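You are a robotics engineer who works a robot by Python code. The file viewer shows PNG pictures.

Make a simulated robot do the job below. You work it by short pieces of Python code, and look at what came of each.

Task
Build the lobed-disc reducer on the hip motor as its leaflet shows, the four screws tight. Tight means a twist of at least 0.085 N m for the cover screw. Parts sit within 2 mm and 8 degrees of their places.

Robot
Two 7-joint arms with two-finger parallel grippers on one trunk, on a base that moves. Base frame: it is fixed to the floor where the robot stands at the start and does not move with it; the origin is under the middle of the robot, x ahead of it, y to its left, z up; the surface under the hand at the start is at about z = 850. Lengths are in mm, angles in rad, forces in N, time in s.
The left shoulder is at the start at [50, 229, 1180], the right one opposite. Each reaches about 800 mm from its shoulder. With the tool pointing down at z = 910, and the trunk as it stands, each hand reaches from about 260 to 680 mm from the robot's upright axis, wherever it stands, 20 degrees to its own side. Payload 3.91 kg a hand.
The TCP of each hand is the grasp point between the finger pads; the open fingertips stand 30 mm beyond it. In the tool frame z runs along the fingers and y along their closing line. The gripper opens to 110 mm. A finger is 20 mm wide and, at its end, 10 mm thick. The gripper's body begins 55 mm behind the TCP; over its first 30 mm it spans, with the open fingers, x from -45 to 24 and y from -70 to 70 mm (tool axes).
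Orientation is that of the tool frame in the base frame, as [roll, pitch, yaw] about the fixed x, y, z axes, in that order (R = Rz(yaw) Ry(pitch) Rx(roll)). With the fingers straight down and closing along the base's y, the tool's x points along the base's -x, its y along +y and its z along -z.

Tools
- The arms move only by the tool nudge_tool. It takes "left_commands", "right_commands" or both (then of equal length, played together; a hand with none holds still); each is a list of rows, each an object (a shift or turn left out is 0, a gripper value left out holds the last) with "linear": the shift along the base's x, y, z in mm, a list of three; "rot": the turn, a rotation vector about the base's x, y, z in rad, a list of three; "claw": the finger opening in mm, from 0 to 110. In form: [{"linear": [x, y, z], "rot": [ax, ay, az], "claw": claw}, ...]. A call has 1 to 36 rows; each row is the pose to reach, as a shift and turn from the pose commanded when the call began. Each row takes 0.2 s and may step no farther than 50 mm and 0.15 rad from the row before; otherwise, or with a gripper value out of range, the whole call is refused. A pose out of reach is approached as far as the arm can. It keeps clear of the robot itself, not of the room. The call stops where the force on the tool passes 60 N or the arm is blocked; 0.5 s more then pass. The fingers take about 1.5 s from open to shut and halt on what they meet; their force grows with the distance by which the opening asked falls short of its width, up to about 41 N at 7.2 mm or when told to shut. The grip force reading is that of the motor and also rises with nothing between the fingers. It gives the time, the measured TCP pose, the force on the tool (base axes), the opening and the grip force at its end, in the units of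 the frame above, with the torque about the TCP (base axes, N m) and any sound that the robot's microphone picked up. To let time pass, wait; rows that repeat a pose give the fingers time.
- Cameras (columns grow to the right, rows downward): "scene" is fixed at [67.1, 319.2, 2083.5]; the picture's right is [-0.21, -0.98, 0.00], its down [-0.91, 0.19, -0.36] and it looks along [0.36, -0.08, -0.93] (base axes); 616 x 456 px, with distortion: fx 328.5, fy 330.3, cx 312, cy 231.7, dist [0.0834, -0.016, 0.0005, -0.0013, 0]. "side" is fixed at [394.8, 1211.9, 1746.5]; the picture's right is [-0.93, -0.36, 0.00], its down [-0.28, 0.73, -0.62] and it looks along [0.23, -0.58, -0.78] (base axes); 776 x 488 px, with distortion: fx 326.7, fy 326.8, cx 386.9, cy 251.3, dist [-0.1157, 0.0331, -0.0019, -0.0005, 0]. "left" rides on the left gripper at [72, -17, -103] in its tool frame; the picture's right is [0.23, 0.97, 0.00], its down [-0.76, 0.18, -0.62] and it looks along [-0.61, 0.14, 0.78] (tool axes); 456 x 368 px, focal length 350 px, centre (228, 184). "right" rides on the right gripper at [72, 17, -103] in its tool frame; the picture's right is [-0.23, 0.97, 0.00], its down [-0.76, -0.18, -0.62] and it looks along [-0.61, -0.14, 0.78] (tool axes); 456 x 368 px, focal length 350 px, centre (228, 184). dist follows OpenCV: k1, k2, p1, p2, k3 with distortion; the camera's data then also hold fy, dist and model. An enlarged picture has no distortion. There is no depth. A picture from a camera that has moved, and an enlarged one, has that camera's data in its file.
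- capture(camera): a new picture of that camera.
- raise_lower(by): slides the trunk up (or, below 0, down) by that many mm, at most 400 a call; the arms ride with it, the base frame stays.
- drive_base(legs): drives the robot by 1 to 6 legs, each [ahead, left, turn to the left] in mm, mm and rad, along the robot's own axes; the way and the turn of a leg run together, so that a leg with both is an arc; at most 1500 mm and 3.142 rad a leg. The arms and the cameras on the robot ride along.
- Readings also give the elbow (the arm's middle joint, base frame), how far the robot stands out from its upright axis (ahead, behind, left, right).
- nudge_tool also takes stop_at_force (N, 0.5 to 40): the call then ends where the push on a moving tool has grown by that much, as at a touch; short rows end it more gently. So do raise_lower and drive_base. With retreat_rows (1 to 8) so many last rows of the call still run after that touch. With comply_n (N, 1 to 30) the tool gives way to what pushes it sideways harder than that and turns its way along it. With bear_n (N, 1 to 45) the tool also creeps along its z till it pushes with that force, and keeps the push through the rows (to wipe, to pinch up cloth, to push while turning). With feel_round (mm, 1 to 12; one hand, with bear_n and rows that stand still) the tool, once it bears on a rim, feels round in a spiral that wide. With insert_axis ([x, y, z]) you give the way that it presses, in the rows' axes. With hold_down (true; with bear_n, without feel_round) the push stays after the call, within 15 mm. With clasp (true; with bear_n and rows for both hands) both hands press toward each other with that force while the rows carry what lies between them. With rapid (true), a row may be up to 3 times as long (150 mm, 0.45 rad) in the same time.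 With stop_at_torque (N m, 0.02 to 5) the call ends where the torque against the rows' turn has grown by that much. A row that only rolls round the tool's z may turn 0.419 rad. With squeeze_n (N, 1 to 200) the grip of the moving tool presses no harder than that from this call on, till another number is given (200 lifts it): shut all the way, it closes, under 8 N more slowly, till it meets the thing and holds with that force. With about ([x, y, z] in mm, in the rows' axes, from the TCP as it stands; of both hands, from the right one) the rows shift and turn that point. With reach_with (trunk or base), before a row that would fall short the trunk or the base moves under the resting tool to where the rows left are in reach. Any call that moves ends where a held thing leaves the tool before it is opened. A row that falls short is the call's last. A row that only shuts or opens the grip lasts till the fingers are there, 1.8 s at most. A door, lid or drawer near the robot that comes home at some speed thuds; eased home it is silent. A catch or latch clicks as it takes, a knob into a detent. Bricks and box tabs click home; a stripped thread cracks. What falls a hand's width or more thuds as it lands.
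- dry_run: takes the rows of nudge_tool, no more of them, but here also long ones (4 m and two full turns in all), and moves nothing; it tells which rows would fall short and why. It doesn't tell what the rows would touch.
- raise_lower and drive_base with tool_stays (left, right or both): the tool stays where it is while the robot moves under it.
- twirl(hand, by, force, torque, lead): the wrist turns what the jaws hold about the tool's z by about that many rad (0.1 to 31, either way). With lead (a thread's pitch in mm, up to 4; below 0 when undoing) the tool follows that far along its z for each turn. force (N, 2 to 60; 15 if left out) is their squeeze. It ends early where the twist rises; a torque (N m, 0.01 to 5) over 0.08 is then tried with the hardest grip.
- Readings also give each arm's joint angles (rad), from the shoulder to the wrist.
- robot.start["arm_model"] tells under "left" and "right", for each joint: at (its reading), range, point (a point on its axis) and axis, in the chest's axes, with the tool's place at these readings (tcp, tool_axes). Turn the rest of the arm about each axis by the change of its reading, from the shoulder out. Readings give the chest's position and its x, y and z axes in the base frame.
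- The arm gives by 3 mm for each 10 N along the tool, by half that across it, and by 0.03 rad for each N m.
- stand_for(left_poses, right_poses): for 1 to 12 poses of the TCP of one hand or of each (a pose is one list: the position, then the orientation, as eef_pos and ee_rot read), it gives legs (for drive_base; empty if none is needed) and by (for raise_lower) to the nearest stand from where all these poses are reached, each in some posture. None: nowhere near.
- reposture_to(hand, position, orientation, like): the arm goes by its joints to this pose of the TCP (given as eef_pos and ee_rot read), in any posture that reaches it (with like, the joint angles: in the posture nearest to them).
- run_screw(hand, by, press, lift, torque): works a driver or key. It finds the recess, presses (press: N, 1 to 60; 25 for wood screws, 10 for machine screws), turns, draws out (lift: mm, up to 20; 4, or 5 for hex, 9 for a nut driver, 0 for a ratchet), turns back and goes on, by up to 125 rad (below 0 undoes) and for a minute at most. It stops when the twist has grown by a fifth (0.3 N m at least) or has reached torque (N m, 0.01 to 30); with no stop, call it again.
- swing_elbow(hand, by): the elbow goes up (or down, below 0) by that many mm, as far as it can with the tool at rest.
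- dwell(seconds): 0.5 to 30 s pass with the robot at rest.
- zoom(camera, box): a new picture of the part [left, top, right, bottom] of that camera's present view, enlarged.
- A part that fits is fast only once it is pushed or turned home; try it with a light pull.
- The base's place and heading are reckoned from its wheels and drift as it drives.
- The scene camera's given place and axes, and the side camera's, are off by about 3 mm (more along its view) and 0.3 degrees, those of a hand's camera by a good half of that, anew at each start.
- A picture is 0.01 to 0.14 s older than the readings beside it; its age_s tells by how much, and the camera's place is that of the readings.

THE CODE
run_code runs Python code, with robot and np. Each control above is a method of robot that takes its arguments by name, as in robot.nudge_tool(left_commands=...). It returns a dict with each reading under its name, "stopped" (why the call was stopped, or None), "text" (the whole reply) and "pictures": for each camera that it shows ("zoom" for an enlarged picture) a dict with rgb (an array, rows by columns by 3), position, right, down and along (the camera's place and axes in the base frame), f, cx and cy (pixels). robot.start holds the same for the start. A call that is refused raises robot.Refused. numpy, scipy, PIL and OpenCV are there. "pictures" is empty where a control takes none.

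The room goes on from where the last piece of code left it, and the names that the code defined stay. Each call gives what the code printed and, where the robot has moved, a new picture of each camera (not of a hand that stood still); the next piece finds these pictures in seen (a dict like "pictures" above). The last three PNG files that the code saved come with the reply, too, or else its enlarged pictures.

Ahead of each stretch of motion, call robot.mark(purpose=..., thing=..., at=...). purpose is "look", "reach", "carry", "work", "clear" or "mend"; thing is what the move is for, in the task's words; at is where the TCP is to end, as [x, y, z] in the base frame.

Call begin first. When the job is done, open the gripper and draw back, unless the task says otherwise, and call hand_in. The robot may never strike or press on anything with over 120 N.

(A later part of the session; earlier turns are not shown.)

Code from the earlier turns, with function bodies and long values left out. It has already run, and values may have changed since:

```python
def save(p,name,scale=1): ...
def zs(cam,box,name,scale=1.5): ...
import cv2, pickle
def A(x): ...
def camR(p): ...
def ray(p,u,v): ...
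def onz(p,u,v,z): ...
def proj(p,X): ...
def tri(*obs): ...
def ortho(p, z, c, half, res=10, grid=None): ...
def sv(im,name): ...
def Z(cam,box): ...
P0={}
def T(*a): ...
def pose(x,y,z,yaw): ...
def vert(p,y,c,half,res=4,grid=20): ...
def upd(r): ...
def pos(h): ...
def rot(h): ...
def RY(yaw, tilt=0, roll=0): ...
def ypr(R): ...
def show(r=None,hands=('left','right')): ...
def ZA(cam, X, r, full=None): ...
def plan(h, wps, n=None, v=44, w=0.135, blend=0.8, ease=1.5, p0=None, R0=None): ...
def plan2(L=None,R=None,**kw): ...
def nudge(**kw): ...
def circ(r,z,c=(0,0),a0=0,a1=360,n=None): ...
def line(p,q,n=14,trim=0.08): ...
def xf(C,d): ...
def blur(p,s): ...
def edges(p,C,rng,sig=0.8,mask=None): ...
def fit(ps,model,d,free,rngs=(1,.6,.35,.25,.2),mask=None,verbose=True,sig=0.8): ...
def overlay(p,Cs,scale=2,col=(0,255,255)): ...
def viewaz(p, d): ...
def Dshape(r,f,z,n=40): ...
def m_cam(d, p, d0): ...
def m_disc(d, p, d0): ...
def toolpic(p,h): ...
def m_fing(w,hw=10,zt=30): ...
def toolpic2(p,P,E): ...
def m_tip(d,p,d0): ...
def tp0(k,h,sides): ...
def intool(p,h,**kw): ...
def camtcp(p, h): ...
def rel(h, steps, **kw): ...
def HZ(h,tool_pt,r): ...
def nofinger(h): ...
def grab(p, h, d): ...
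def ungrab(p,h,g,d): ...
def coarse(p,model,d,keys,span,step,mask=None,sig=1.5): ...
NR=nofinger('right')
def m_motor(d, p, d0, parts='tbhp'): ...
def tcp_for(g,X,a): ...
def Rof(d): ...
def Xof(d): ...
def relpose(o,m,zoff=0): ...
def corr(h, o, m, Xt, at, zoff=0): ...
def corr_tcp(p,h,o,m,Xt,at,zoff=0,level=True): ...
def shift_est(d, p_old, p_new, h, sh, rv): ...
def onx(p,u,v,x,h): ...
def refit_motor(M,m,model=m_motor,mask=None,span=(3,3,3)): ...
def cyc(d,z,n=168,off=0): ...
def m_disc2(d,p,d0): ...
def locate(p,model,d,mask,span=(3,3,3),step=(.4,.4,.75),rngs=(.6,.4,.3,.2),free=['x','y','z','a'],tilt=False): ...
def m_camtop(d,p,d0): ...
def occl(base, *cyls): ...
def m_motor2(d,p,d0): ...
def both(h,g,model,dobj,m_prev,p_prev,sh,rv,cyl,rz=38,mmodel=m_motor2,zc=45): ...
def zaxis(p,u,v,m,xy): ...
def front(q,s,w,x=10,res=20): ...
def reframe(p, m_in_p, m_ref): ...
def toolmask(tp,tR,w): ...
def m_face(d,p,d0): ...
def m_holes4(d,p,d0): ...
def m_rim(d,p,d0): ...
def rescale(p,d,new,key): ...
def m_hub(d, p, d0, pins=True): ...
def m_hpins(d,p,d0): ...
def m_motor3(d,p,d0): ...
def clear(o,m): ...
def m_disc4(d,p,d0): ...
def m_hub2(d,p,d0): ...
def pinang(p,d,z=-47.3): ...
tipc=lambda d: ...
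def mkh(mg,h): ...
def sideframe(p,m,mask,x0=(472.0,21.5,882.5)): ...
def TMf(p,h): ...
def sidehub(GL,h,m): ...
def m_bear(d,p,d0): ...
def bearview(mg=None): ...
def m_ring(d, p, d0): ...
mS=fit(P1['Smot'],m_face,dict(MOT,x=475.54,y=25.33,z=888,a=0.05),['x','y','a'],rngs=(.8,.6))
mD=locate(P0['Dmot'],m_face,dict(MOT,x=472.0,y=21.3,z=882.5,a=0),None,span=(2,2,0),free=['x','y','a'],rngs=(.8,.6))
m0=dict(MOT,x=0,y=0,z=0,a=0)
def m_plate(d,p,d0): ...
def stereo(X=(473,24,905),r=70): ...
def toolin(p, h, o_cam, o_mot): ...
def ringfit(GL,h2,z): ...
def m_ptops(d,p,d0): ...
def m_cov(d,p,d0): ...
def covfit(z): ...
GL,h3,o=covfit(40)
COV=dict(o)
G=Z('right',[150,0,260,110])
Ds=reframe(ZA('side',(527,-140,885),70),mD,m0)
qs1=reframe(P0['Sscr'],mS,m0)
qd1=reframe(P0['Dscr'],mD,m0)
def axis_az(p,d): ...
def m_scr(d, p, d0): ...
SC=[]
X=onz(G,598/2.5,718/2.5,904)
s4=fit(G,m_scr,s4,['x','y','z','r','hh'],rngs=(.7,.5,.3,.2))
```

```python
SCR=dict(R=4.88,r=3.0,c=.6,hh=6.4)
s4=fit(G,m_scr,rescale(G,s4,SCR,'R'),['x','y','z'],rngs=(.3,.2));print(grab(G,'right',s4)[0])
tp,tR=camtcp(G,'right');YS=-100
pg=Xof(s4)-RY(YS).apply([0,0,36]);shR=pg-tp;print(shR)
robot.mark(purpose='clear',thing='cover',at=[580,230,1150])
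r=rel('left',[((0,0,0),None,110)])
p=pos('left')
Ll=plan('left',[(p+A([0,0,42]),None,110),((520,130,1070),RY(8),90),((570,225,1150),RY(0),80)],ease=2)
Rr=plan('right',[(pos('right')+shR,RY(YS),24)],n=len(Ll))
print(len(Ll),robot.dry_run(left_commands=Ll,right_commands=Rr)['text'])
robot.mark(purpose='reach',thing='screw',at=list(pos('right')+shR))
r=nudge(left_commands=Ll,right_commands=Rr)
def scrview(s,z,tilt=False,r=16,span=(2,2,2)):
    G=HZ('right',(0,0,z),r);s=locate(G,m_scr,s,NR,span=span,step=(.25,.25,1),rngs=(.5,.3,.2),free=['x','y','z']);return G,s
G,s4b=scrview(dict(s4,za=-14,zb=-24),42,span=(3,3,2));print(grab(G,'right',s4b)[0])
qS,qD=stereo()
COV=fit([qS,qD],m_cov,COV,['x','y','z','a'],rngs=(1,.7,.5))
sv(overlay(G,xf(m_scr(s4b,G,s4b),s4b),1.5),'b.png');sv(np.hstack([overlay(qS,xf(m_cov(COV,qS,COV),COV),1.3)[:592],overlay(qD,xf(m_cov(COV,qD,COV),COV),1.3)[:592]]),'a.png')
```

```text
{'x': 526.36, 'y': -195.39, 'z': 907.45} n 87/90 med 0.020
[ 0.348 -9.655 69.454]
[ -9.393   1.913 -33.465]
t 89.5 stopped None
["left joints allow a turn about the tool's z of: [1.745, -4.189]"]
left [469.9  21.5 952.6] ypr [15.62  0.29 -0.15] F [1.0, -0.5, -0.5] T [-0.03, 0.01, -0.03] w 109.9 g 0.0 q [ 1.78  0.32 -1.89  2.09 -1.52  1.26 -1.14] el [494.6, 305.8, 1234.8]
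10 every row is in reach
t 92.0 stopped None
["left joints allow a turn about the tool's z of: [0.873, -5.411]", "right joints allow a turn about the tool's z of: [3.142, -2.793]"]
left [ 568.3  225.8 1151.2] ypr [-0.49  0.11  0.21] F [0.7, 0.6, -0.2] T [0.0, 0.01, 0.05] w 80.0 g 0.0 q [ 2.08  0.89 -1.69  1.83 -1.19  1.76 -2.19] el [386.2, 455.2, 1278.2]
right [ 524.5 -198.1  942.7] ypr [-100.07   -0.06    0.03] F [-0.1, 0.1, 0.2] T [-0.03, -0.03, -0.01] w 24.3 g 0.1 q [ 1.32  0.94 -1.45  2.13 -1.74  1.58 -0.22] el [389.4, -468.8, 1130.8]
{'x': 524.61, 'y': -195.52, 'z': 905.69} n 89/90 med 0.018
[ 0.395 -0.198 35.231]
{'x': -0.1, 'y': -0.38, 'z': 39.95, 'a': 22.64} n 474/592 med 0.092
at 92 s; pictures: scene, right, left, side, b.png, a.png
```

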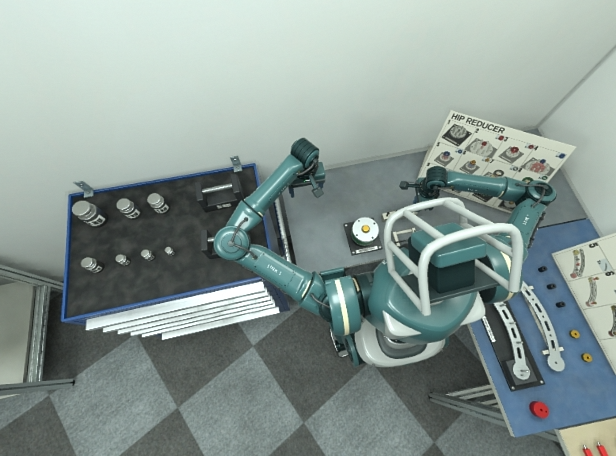

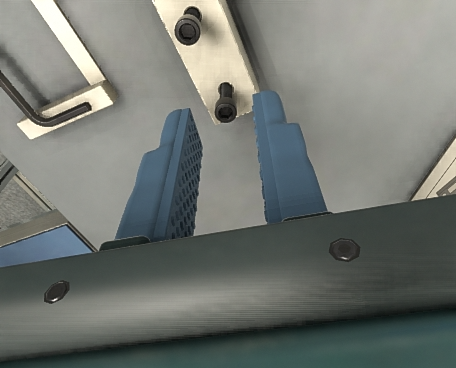

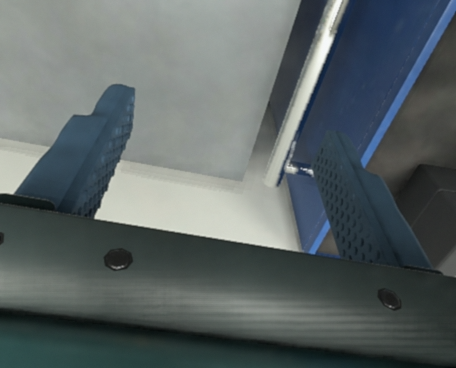

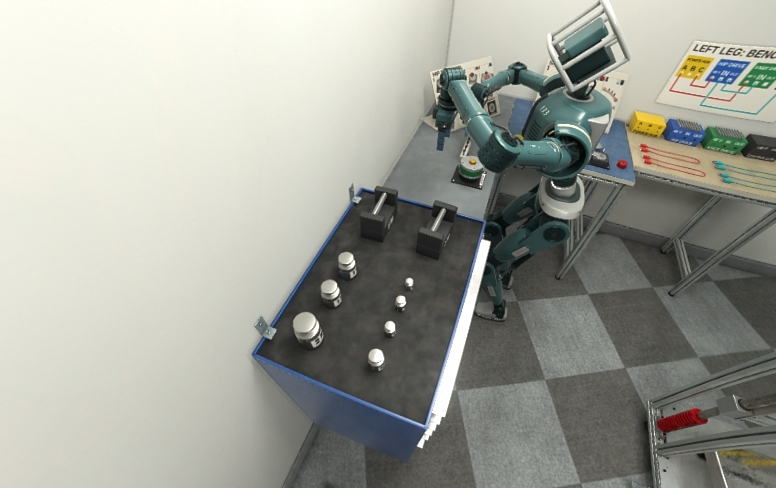

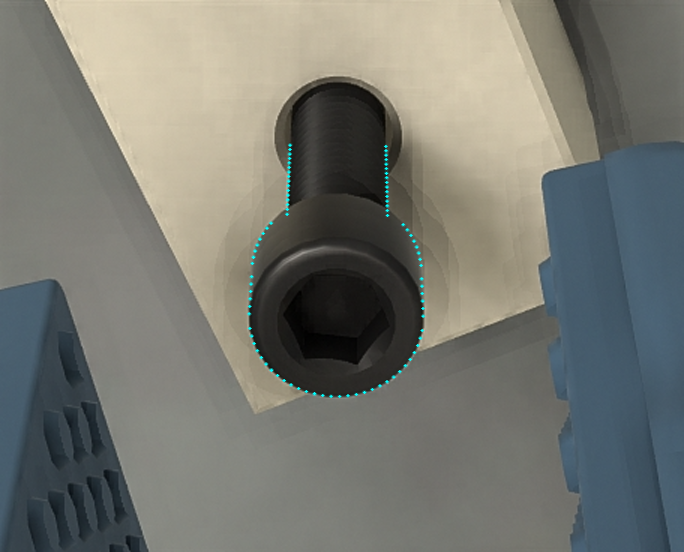

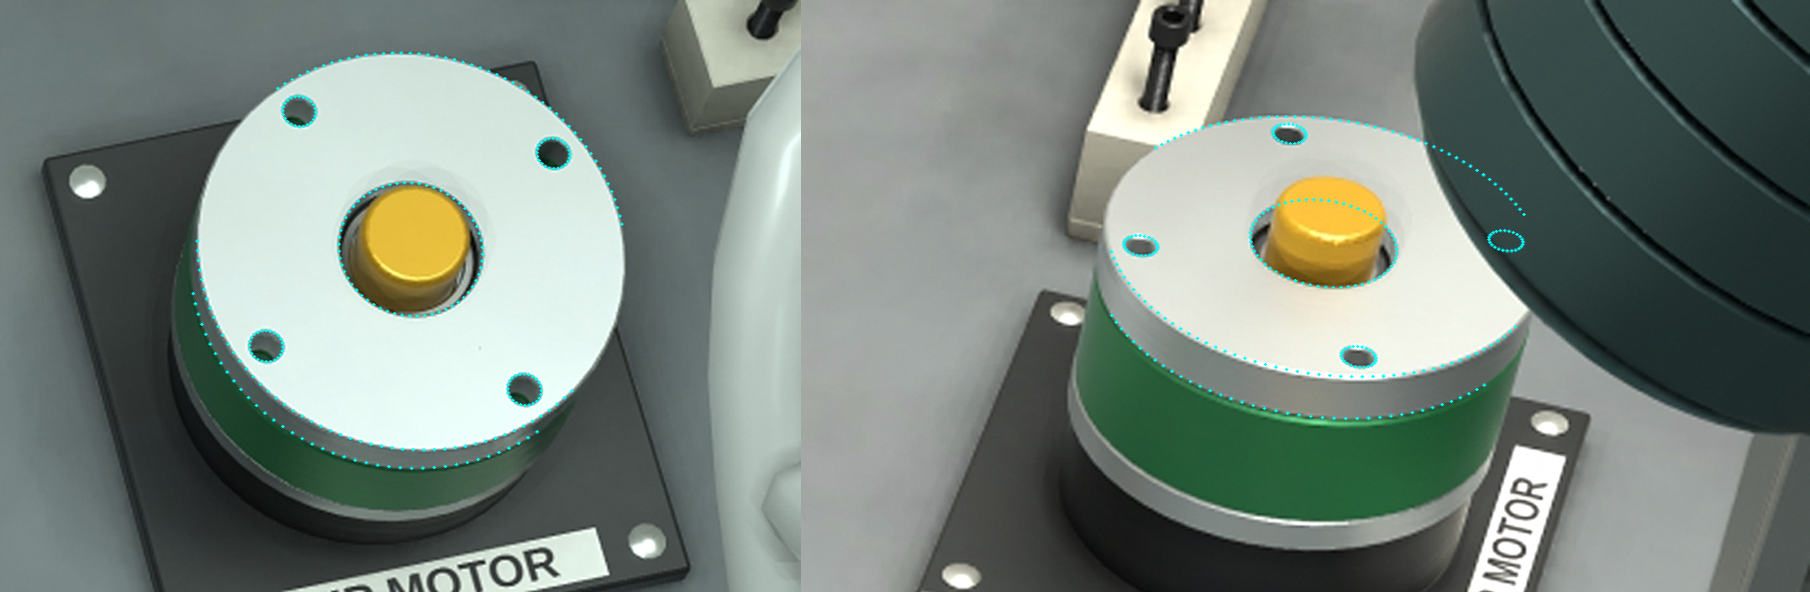

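```python
def gripscrew(G,s,depth=7):
    tp,tR=camtcp(G,'right');sh=Xof(s)-tR.apply([0.3,-0.15,30-depth])-tp;print('shift',sh)
    robot.mark(purpose='reach',thing='screw',at=list(pos('right')+sh))
    rel('right',[(sh*A([f,f,g]),None,20) for f,g in((.8,.4),(1,.85),(1,1))]+[(sh,None,0)],squeeze_n=22)
    G=HZ('right',(0,0,34),16)
    s=locate(G,m_scr,dict(s,za=-13,zb=-24),NR,span=(2,2,2),step=(.25,.25,1),rngs=(.5,.3,.2),free=['x','y','z']);g=grab(G,'right',s);print(g[0]);return G,s,g
G,s4c,g_s=gripscrew(G,s4b)
sv(overlay(G,xf(m_scr(s4c,G,s4c),s4c),1.5),'a.png')
```

```text
shift [ -0.031   0.098 -12.231]
t 93.9 stopped None
["right joints allow a turn about the tool's z of: [3.316, -2.793]"]
right [ 523.3 -199.8  930.6] ypr [-100.07   -0.06   -0.03] F [0.2, 1.5, -0.3] T [-0.01, 0.02, -0.01] w 8.7 g 28.4 q [ 1.3   0.93 -1.46  2.12 -1.76  1.56 -0.22] el [390.9, -465.5, 1127.7]
{'x': 525.53, 'y': -194.56, 'z': 909.52} n 26/90 med 0.015
[ 1.383  0.124 21.217]
at 94 s; pictures: scene, right, side, a.png
```

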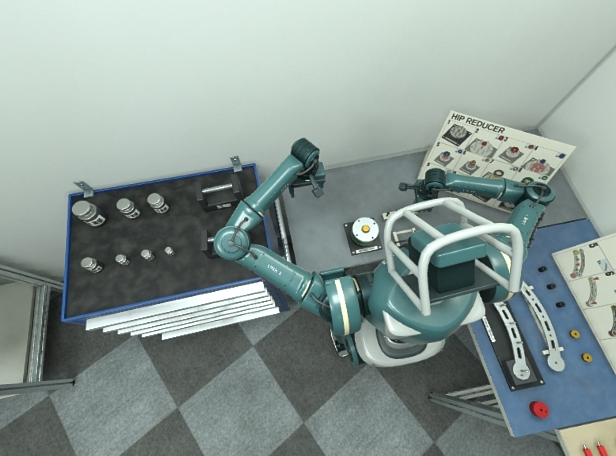

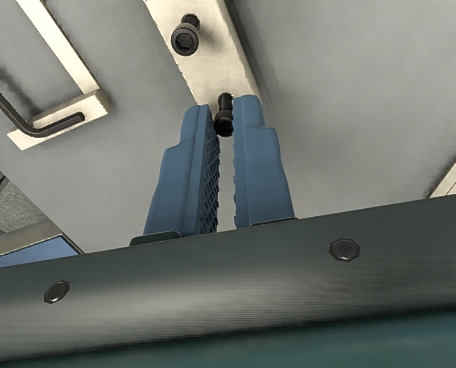

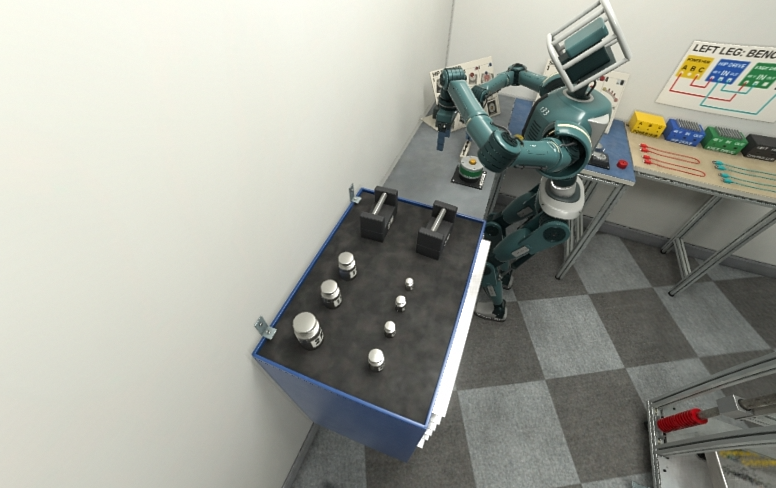

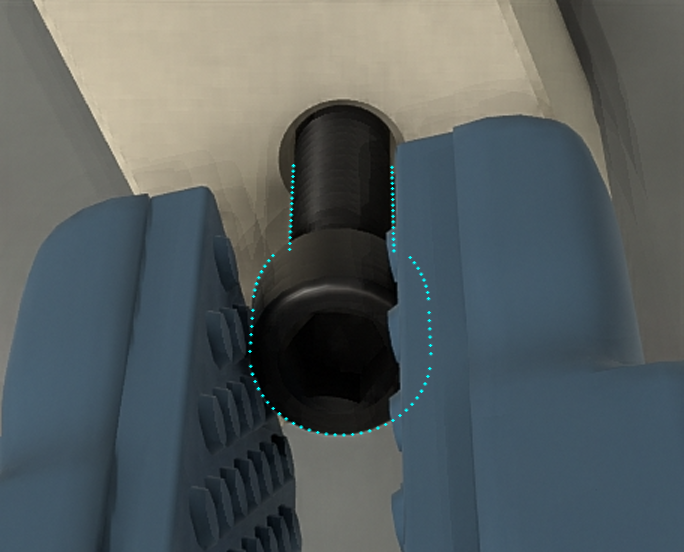

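```python
p=robot.capture(camera='right')['pictures']['right'];save(p,'a.png',2)
S,D=stereo((490,-40,905),190);save(S,'b.png',1.5);save(D,'c.png',1.5)
print(pos('right'),ypr(rot('right')) if callable(ypr) else '')
```

```text
[ 523.3 -199.8  930.6] [-100.072   -0.057   -0.034]
at 94 s; pictures: a.png, b.png, c.png
```

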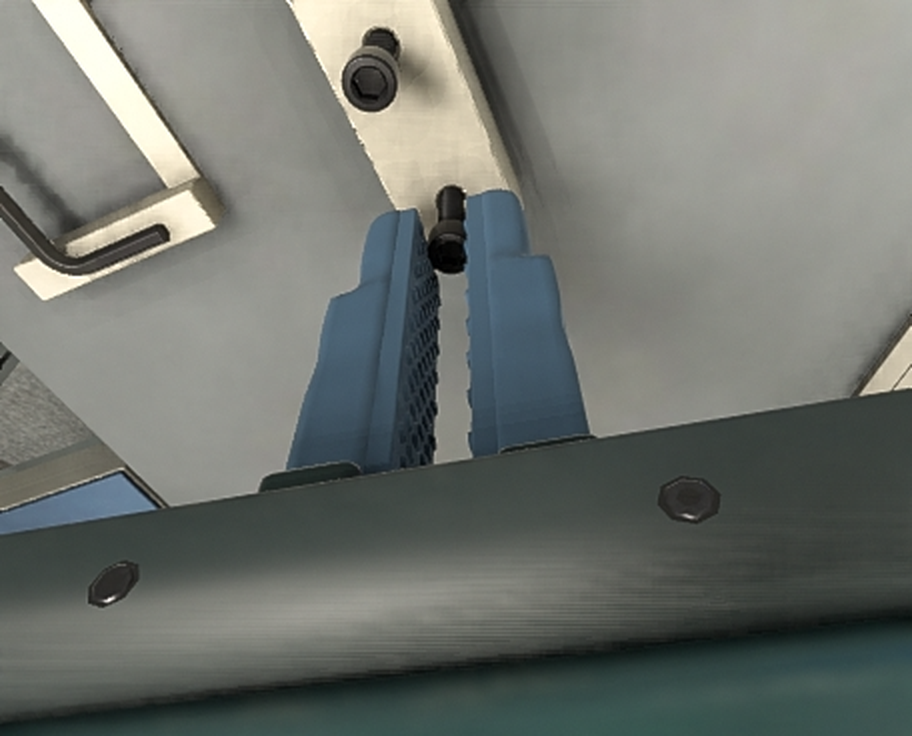

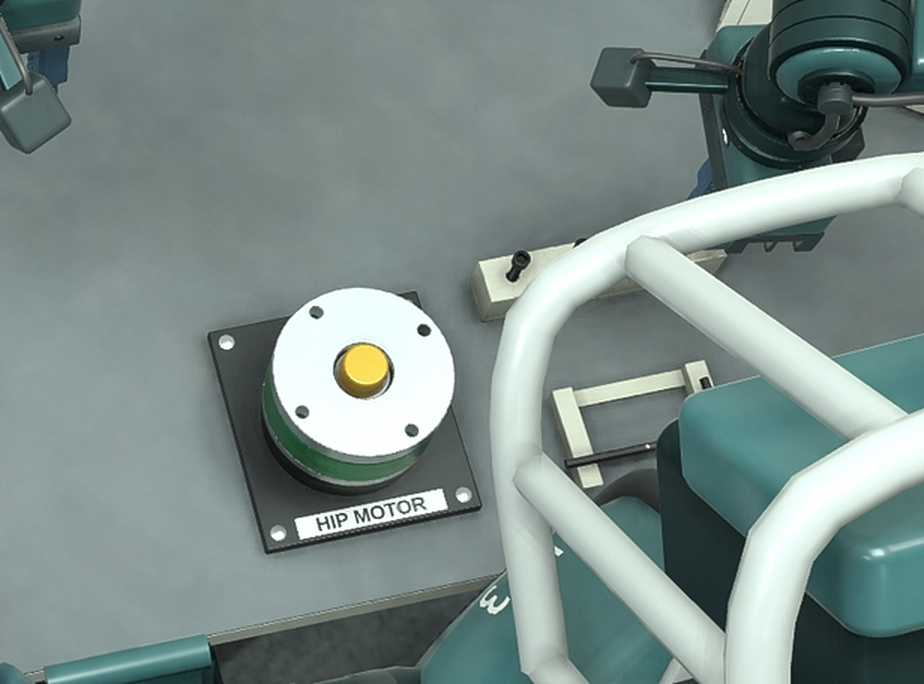

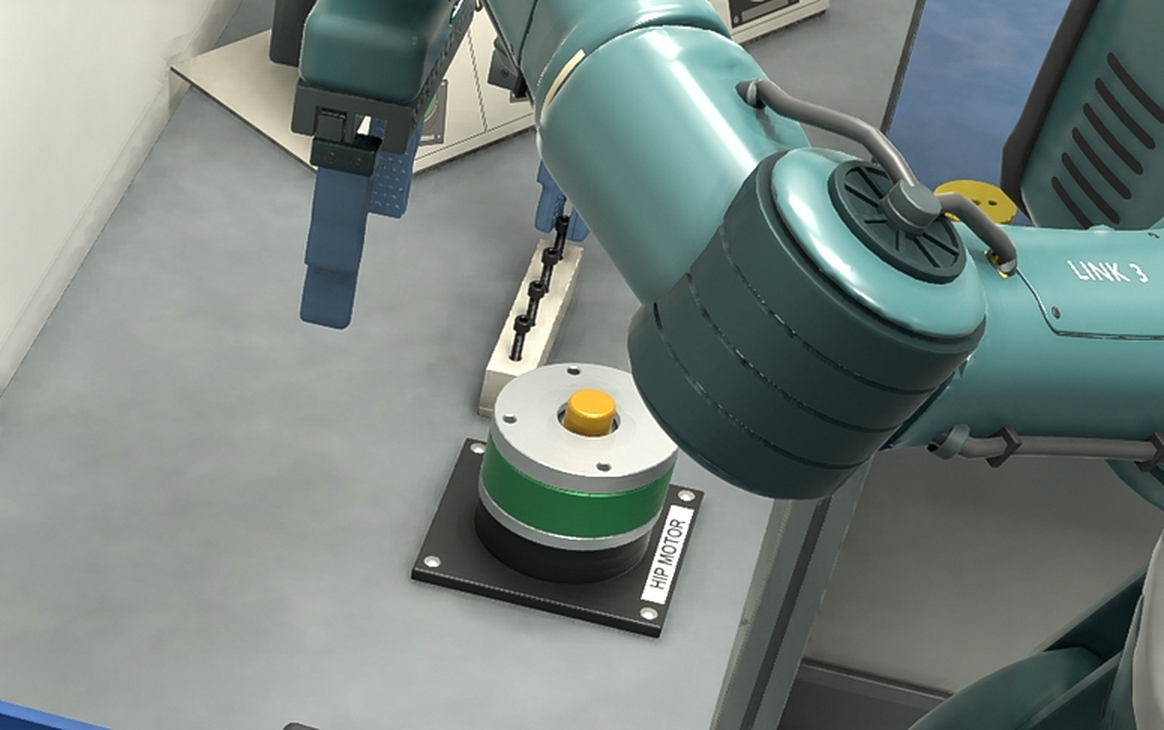

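```python
MC=A([468.6,21.2,890.8])
def hole(k): a=np.radians(22.5+90*k);return A([41.65*np.cos(a),41.65*np.sin(a),0])
def liftcarry(wps,up=(5,16,33),**kw):
    p0=pos('right');rows=[{'linear':[0,0,float(z)],'rot':[0,0,0]} for z in up]
    off=A([0,0,up[-1]])
    # path from the top of the straight lift, at speed already
    r2=plan('right',wps,p0=p0+off,**kw)
    for r in r2: r['linear']=list(map(float,A(r['linear'])+off))
    return rows+r2
p0=pos('right');T=MC+hole(0)+A([0,0,40+87.5])
rows=liftcarry([(p0+[0,0,70],RY(-100),None),(A([514,-60,1026]),None,None),(T,None,None)],ease=1.0)
for r in rows: print(np.round(p0+r['linear'],1))
print(robot.dry_run(right_commands=rows)['text'][:300])
```

```text
[ 523.3 -199.8  935.6]
[ 523.3 -199.8  946.6]
[ 523.3 -199.8  963.6]
[ 523.2 -198.3  982.1]
[ 521.8 -177.  1003.9]
[ 519.3 -139.  1011.7]
[ 516.7 -100.1 1018.7]
[ 514.   -61.2 1024.1]
[ 511.3  -21.9 1023. ]
[ 508.5   17.5 1019.9]
[ 507.1   37.1 1018.3]
every row is in reach
at 94 s; pictures: scene, side
```

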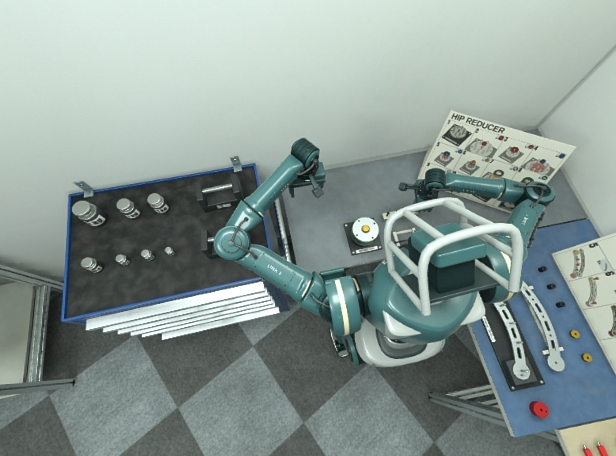

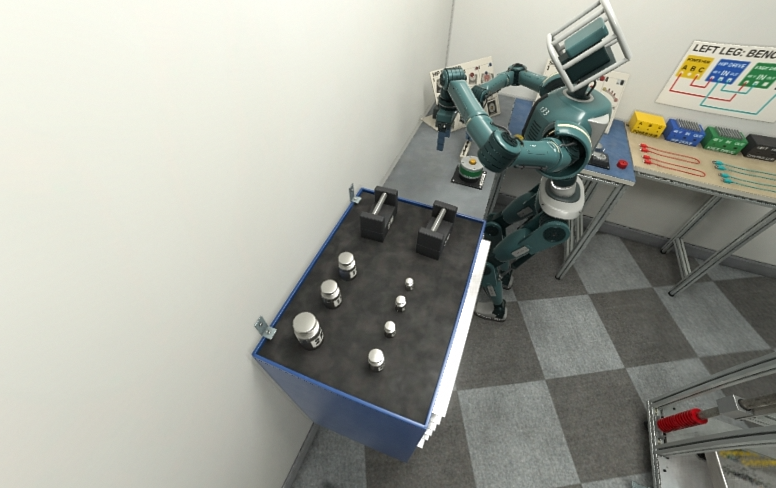

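```python
robot.mark(purpose='carry',thing='screw',at=list(map(float,T)))
r=nudge(right_commands=rows)
G=HZ('right',(0,0,70),65);save(G,'a.png',1.5)
S,D=stereo((490,30,945),70);save(S,'b.png',1.5);save(D,'c.png',1.5)
```

```text
t 96.6 stopped None
["right joints allow a turn about the tool's z of: [2.793, -3.142]"]
right [ 507.6   37.2 1019.2] ypr [-100.19    0.17    0.03] F [0.0, 0.5, 1.1] T [0.01, -0.01, 0.01] w 8.6 g 28.9 q [ 1.52  0.16 -1.43  1.8  -1.59  1.72  0.24] el [505.4, -260.7, 1164.7]
at 97 s; pictures: scene, right, side, a.png, b.png, c.png
```

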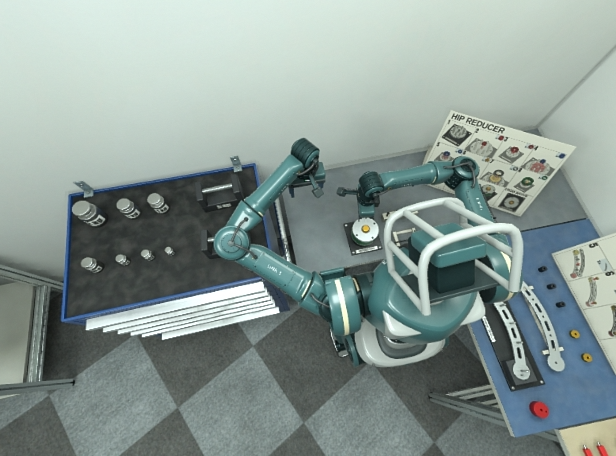

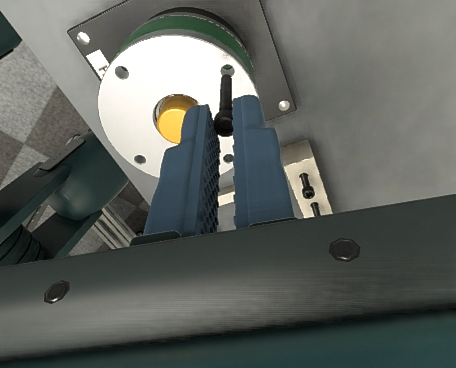

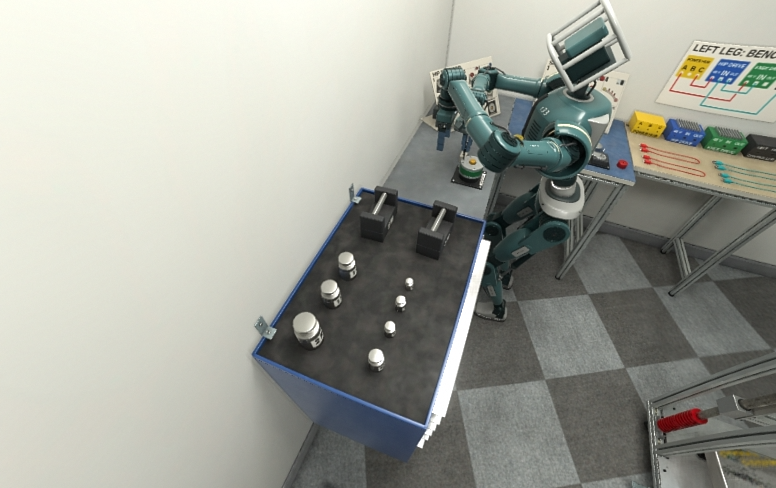

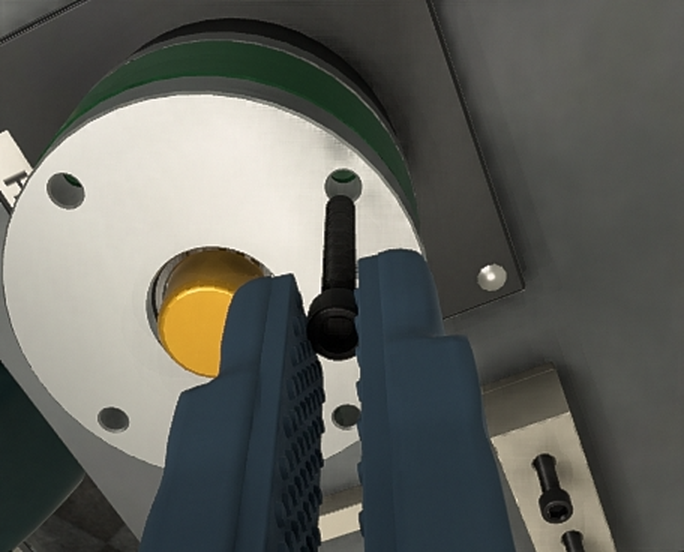

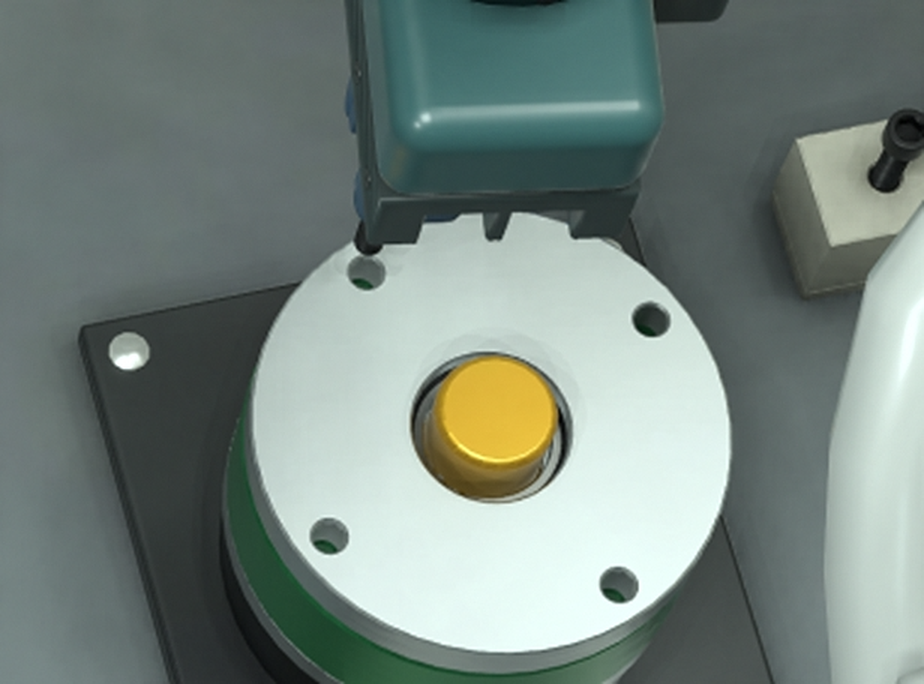

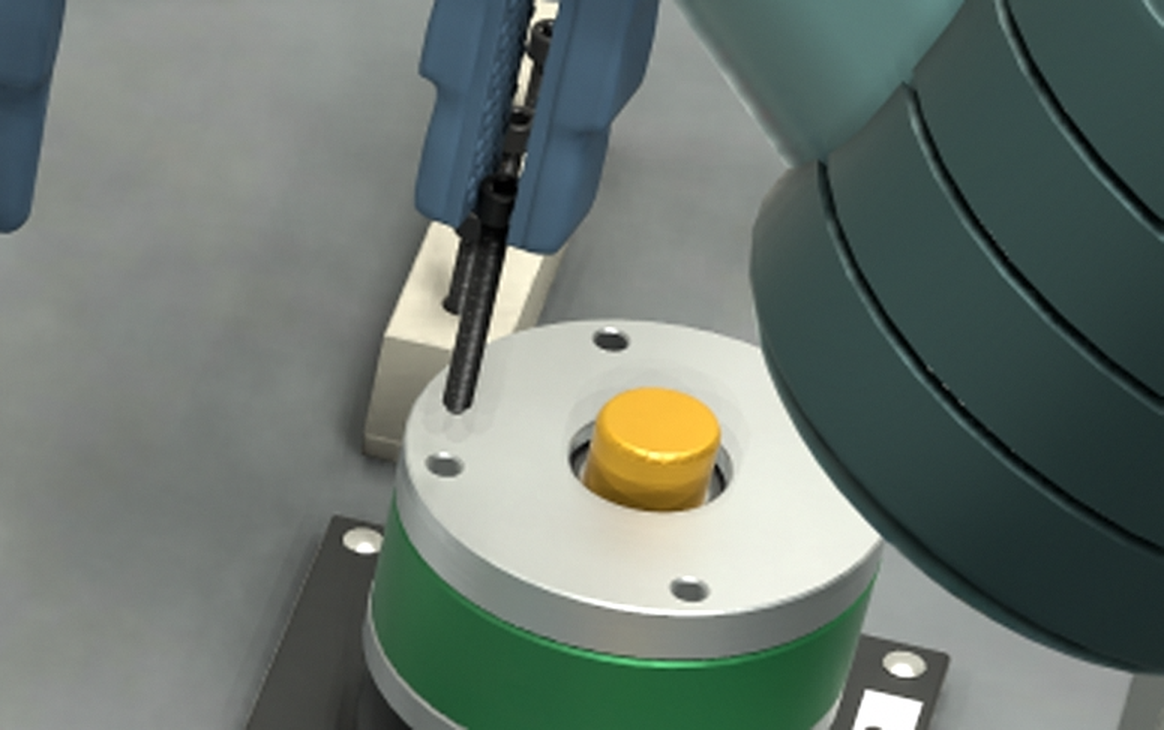

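```python
def m_tip(d,p,d0): # origin: centre of the tip face, z up along the screw
    az=axis_az(p,d0);o=[]
    for s in(-90,90):
        b=np.radians(az+s);u=A([np.cos(b),np.sin(b)])
        o.append(line(tuple(d['r']*u)+(1.2,),tuple(d['r']*u)+(p.get('top',30),),24,0))
    o.append(circ(d['rt'],0,(0,0),az-55,az+55,16))
    return np.vstack(o)
G=HZ('right',(0,0,80),62)
cg=dict(COV,x=MC[0],y=MC[1],z=MC[2]+40)
cg=locate(G,m_cov,cg,NR,span=(3,3,3),tilt=False)
cg2=fit(G,m_cov,cg,['x','y','z','a','tx','ty'],rngs=(.3,.2),mask=NR)
sv(overlay(G,xf(m_cov(cg,G,cg),cg),2),'a.png')
Gz=HZ('right',(0,0,66),17);save(Gz,'b.png',1.5)
Sz,Dz=stereo((511,40,940),22);save(Dz,'c.png',1)
```

```text
{'x': 470.22, 'y': 23.69, 'z': 931.88, 'a': 22.65} n 190/296 med 0.096
{'x': 470.31, 'y': 23.77, 'z': 932.27, 'a': 22.68, 'tx': 0.24, 'ty': -0.3} n 190/296 med 0.086
at 97 s; pictures: a.png, b.png, c.png
```

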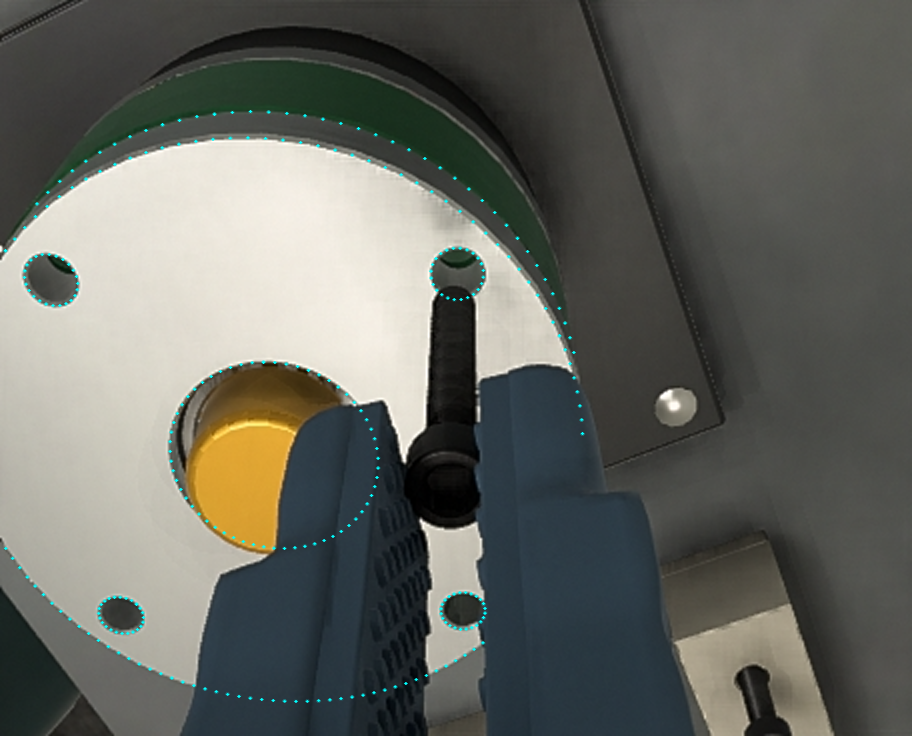

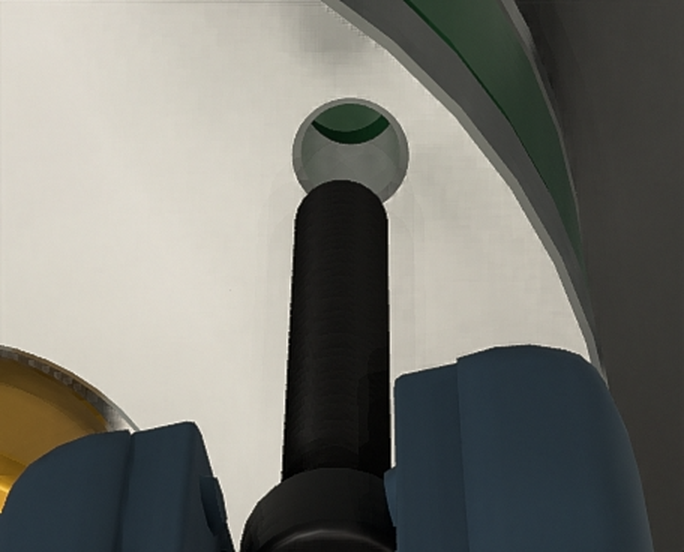

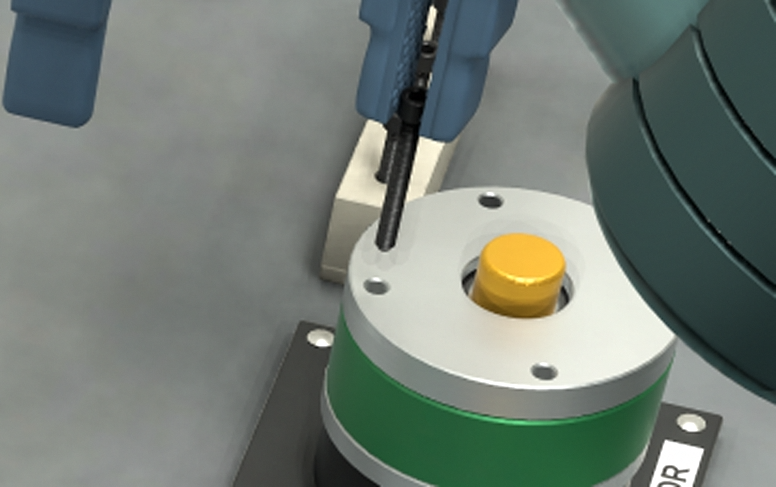

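```python
S,D=stereo((490,30,945),70)
cS=fit(S,m_cov,COV,['x','y'],rngs=(.8,.5,.4));cD=fit(D,m_cov,COV,['x','z'],rngs=(.8,.5,.4))
S=reframe(S,cS,COV);D=reframe(D,cD,COV)
Gm=reframe(Gz,cg2,COV);Gm['top']=28;D['top']=14;S['top']=8
HK=lambda k: xf(np.r_[hole(0)*0+A([41.65*np.cos(k*np.pi/2),41.65*np.sin(k*np.pi/2),0]),1,0,0][None],COV)[0,:3]
print(HK(0))
t0=dict(x=HK(0)[0],y=HK(0)[1],z=55,a=0,tx=0,ty=0,r=2.95,rt=2.5)
def crop(p,X,r,im,sc):
    u,v=proj(p,A(X)[None])[0]*sc;h=int(r*sc*p['f']/((A(X)-A(p['position']))@camR(p))[2]);c=im[max(0,int(v-h)):int(v+h),max(0,int(u-h)):int(u+h)];return cv2.resize(c,(450,450),interpolation=cv2.INTER_CUBIC)
t1=coarse(D,m_tip,t0,['x','z'],(2,4),(.25,.25));t1=fit(D,m_tip,t1,['x','z'],rngs=(.8,.5))
t1=fit([Gm,D],m_tip,t1,['x','y','z'],rngs=(1.2,.8,.5,.4))
t2=fit([Gm,D],m_tip,t1,['x','y','z','r','rt','tx','ty'],rngs=(.5,.4,.3))
sv(np.hstack([crop(p,Xof(t2),14,overlay(p,[xf(m_tip(t2,p,t2),t2),xf(m_cov(COV,p,COV),COV)],sc),sc) for p,sc in((Gm,1),(D,5),(S,5))]),'a.png')
```

```text
{'x': -0.06, 'y': -0.3} n 271/296 med 0.089
{'x': 0.13, 'z': 39.93} n 183/296 med 0.072
[38.343 15.654 39.953]
{'x': 38.51, 'z': 53.99} n 64/64 med 0.138
{'x': 38.49, 'y': 17.16, 'z': 54.74} n 122/128 med 0.040
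{'x': 38.43, 'y': 16.99, 'z': 55.07, 'r': 2.94, 'rt': 3.08, 'tx': -0.32, 'ty': 0.11} n 120/128 med 0.037
at 97 s; pictures: a.png
```

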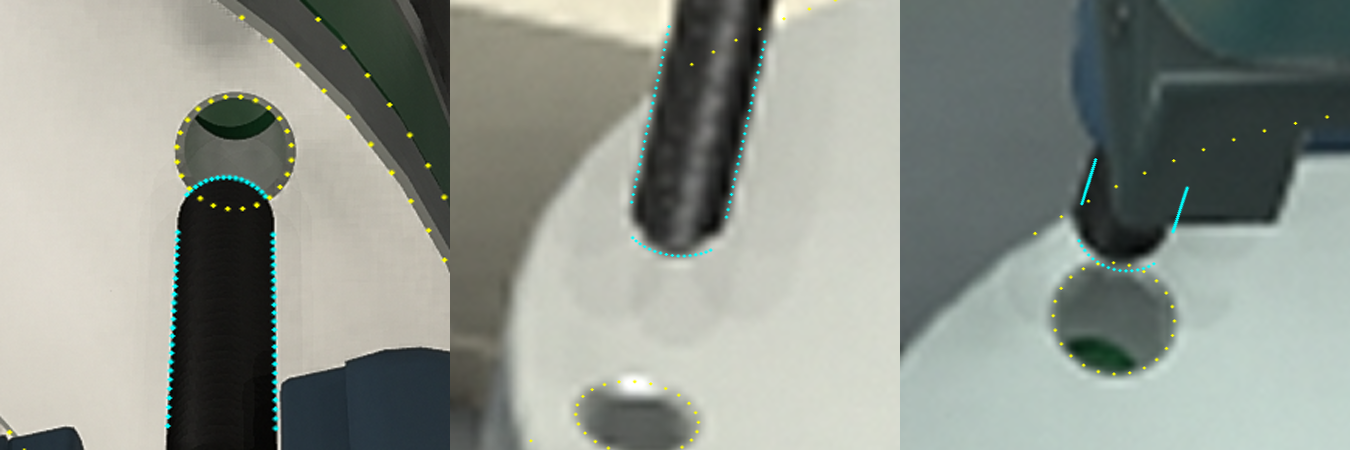

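```python
def m_tip(d,p,d0): # origin: centre of the tip face; chamfer c
    az=axis_az(p,d0);o=[];c=d['c']
    for s in p.get('sides',(-90,90)):
        b=np.radians(az+s);u=A([np.cos(b),np.sin(b)])
        o.append(line(tuple(d['r']*u)+(c+.5,),tuple(d['r']*u)+(p.get('top',30),),p.get('nl',20),0))
    if p.get('flat'): o.append(circ(d['r']-c,0,(0,0),az-45,az+45,14))
    else: a0,a1=p.get('arc',(-75,75));o.append(circ(d['r'],c,(0,0),az+a0,az+a1,20))
    return np.vstack(o)
D['flat']=1;S['sides']=();S['arc']=(-80,45)
t1=dict(t2,c=0.7,tx=0,ty=0,r=2.96)
tA=fit([Gm,S],m_tip,t1,['x','y','z'],rngs=(1.2,.8,.5,.4))
tB=fit([Gm,D],m_tip,t1,['x','y','z'],rngs=(1.2,.8,.5,.4))
t2=fit([Gm,D,S],m_tip,tA,['x','y','z','c','r'],rngs=(.8,.5,.4,.3))
sv(np.hstack([crop(p,Xof(t2),14,overlay(p,[xf(m_tip(t2,p,t2),t2),xf(m_cov(COV,p,COV),COV)],sc),sc) for p,sc in((Gm,1),(D,5),(S,5))]),'a.png')
tp,tR=toolin(Gz,'right',cg2,COV);print('tool in motor',tp,ypr(tR),'tip in tool',tR.inv().apply(Xof(t2)-tp))
```

```text
{'x': 38.65, 'y': 17.47, 'z': 55.47} n 80/80 med 0.021
{'x': 38.5, 'y': 17.17, 'z': 54.58} n 110/114 med 0.024
{'x': 38.54, 'y': 17.26, 'z': 52.98, 'c': 3.12, 'r': 2.96} n 129/134 med 0.031
tool in motor [ 38.996  17.302 128.451] [-100.22     0.394   -0.307] tip in tool [ 0.395 -0.037 75.475]
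at 97 s; pictures: a.png
```

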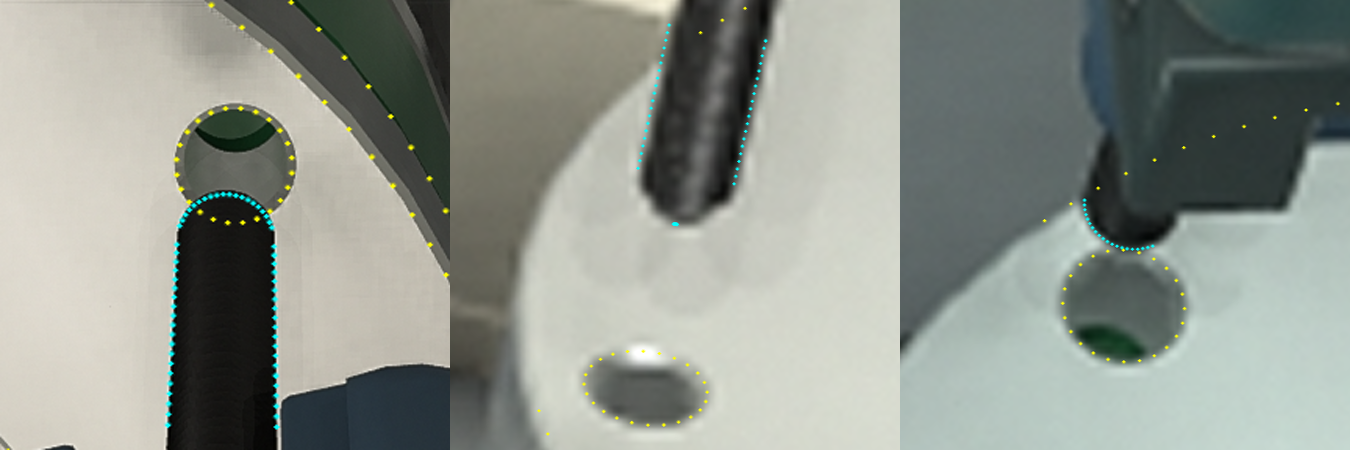

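```python
def feed(dx,dy,h,claw=None):
    # h: height of the tip over the motor's face
    zs=[z for z in np.arange(h-5,43.9,-5)]+[42.5,40.5,38.5,36,32,27,22,17,12,7,3.5,2,1,0.2,-0.6,-1.4,-2.2]
    rows=[]
    for i,z in enumerate(zs):
        f=min(1,(i+1)/2) if zs[0]>45 else 1
        rows.append(((dx*f,dy*f,z-h),None,claw))
    robot.mark(purpose='carry',thing='screw',at=list(map(float,pos('right')+[dx,dy,-h])))
    return rel('right',rows,stop_at_force=4)
pA=pos('right')
r=feed(-0.2,-1.5,55.0)
print(pos('right')-pA)
G=HZ('right',(0,0,35),40);save(G,'a.png',1.5)
S,D=stereo((490,30,945),70);save(D,'c.png',1.5)
```

```text
t 101.0 stopped stopped in row 19 (right hand): the force on the tool changed by as much as was asked; the commanded pose now lies on the row's line, as far along as the tool got
["right joints allow a turn about the tool's z of: [2.793, -3.142]", "stopped in row 19 (right hand): the force on the tool changed by as much as was asked; the commanded pose now lies on the row's line, as far along as the tool got"]
right [506.2  35.2 964.4] ypr [-100.19    0.06    0.09] F [0.8, 0.9, -0.2] T [0.0, -0.01, 0.02] w 8.8 g 19.2 q [ 1.43  0.17 -1.52  1.8  -1.7   1.63  0.23] el [504.0, -263.2, 1137.8]
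[ -1.4  -2.  -54.8]
at 101 s; pictures: scene, right, side, a.png, c.png
```

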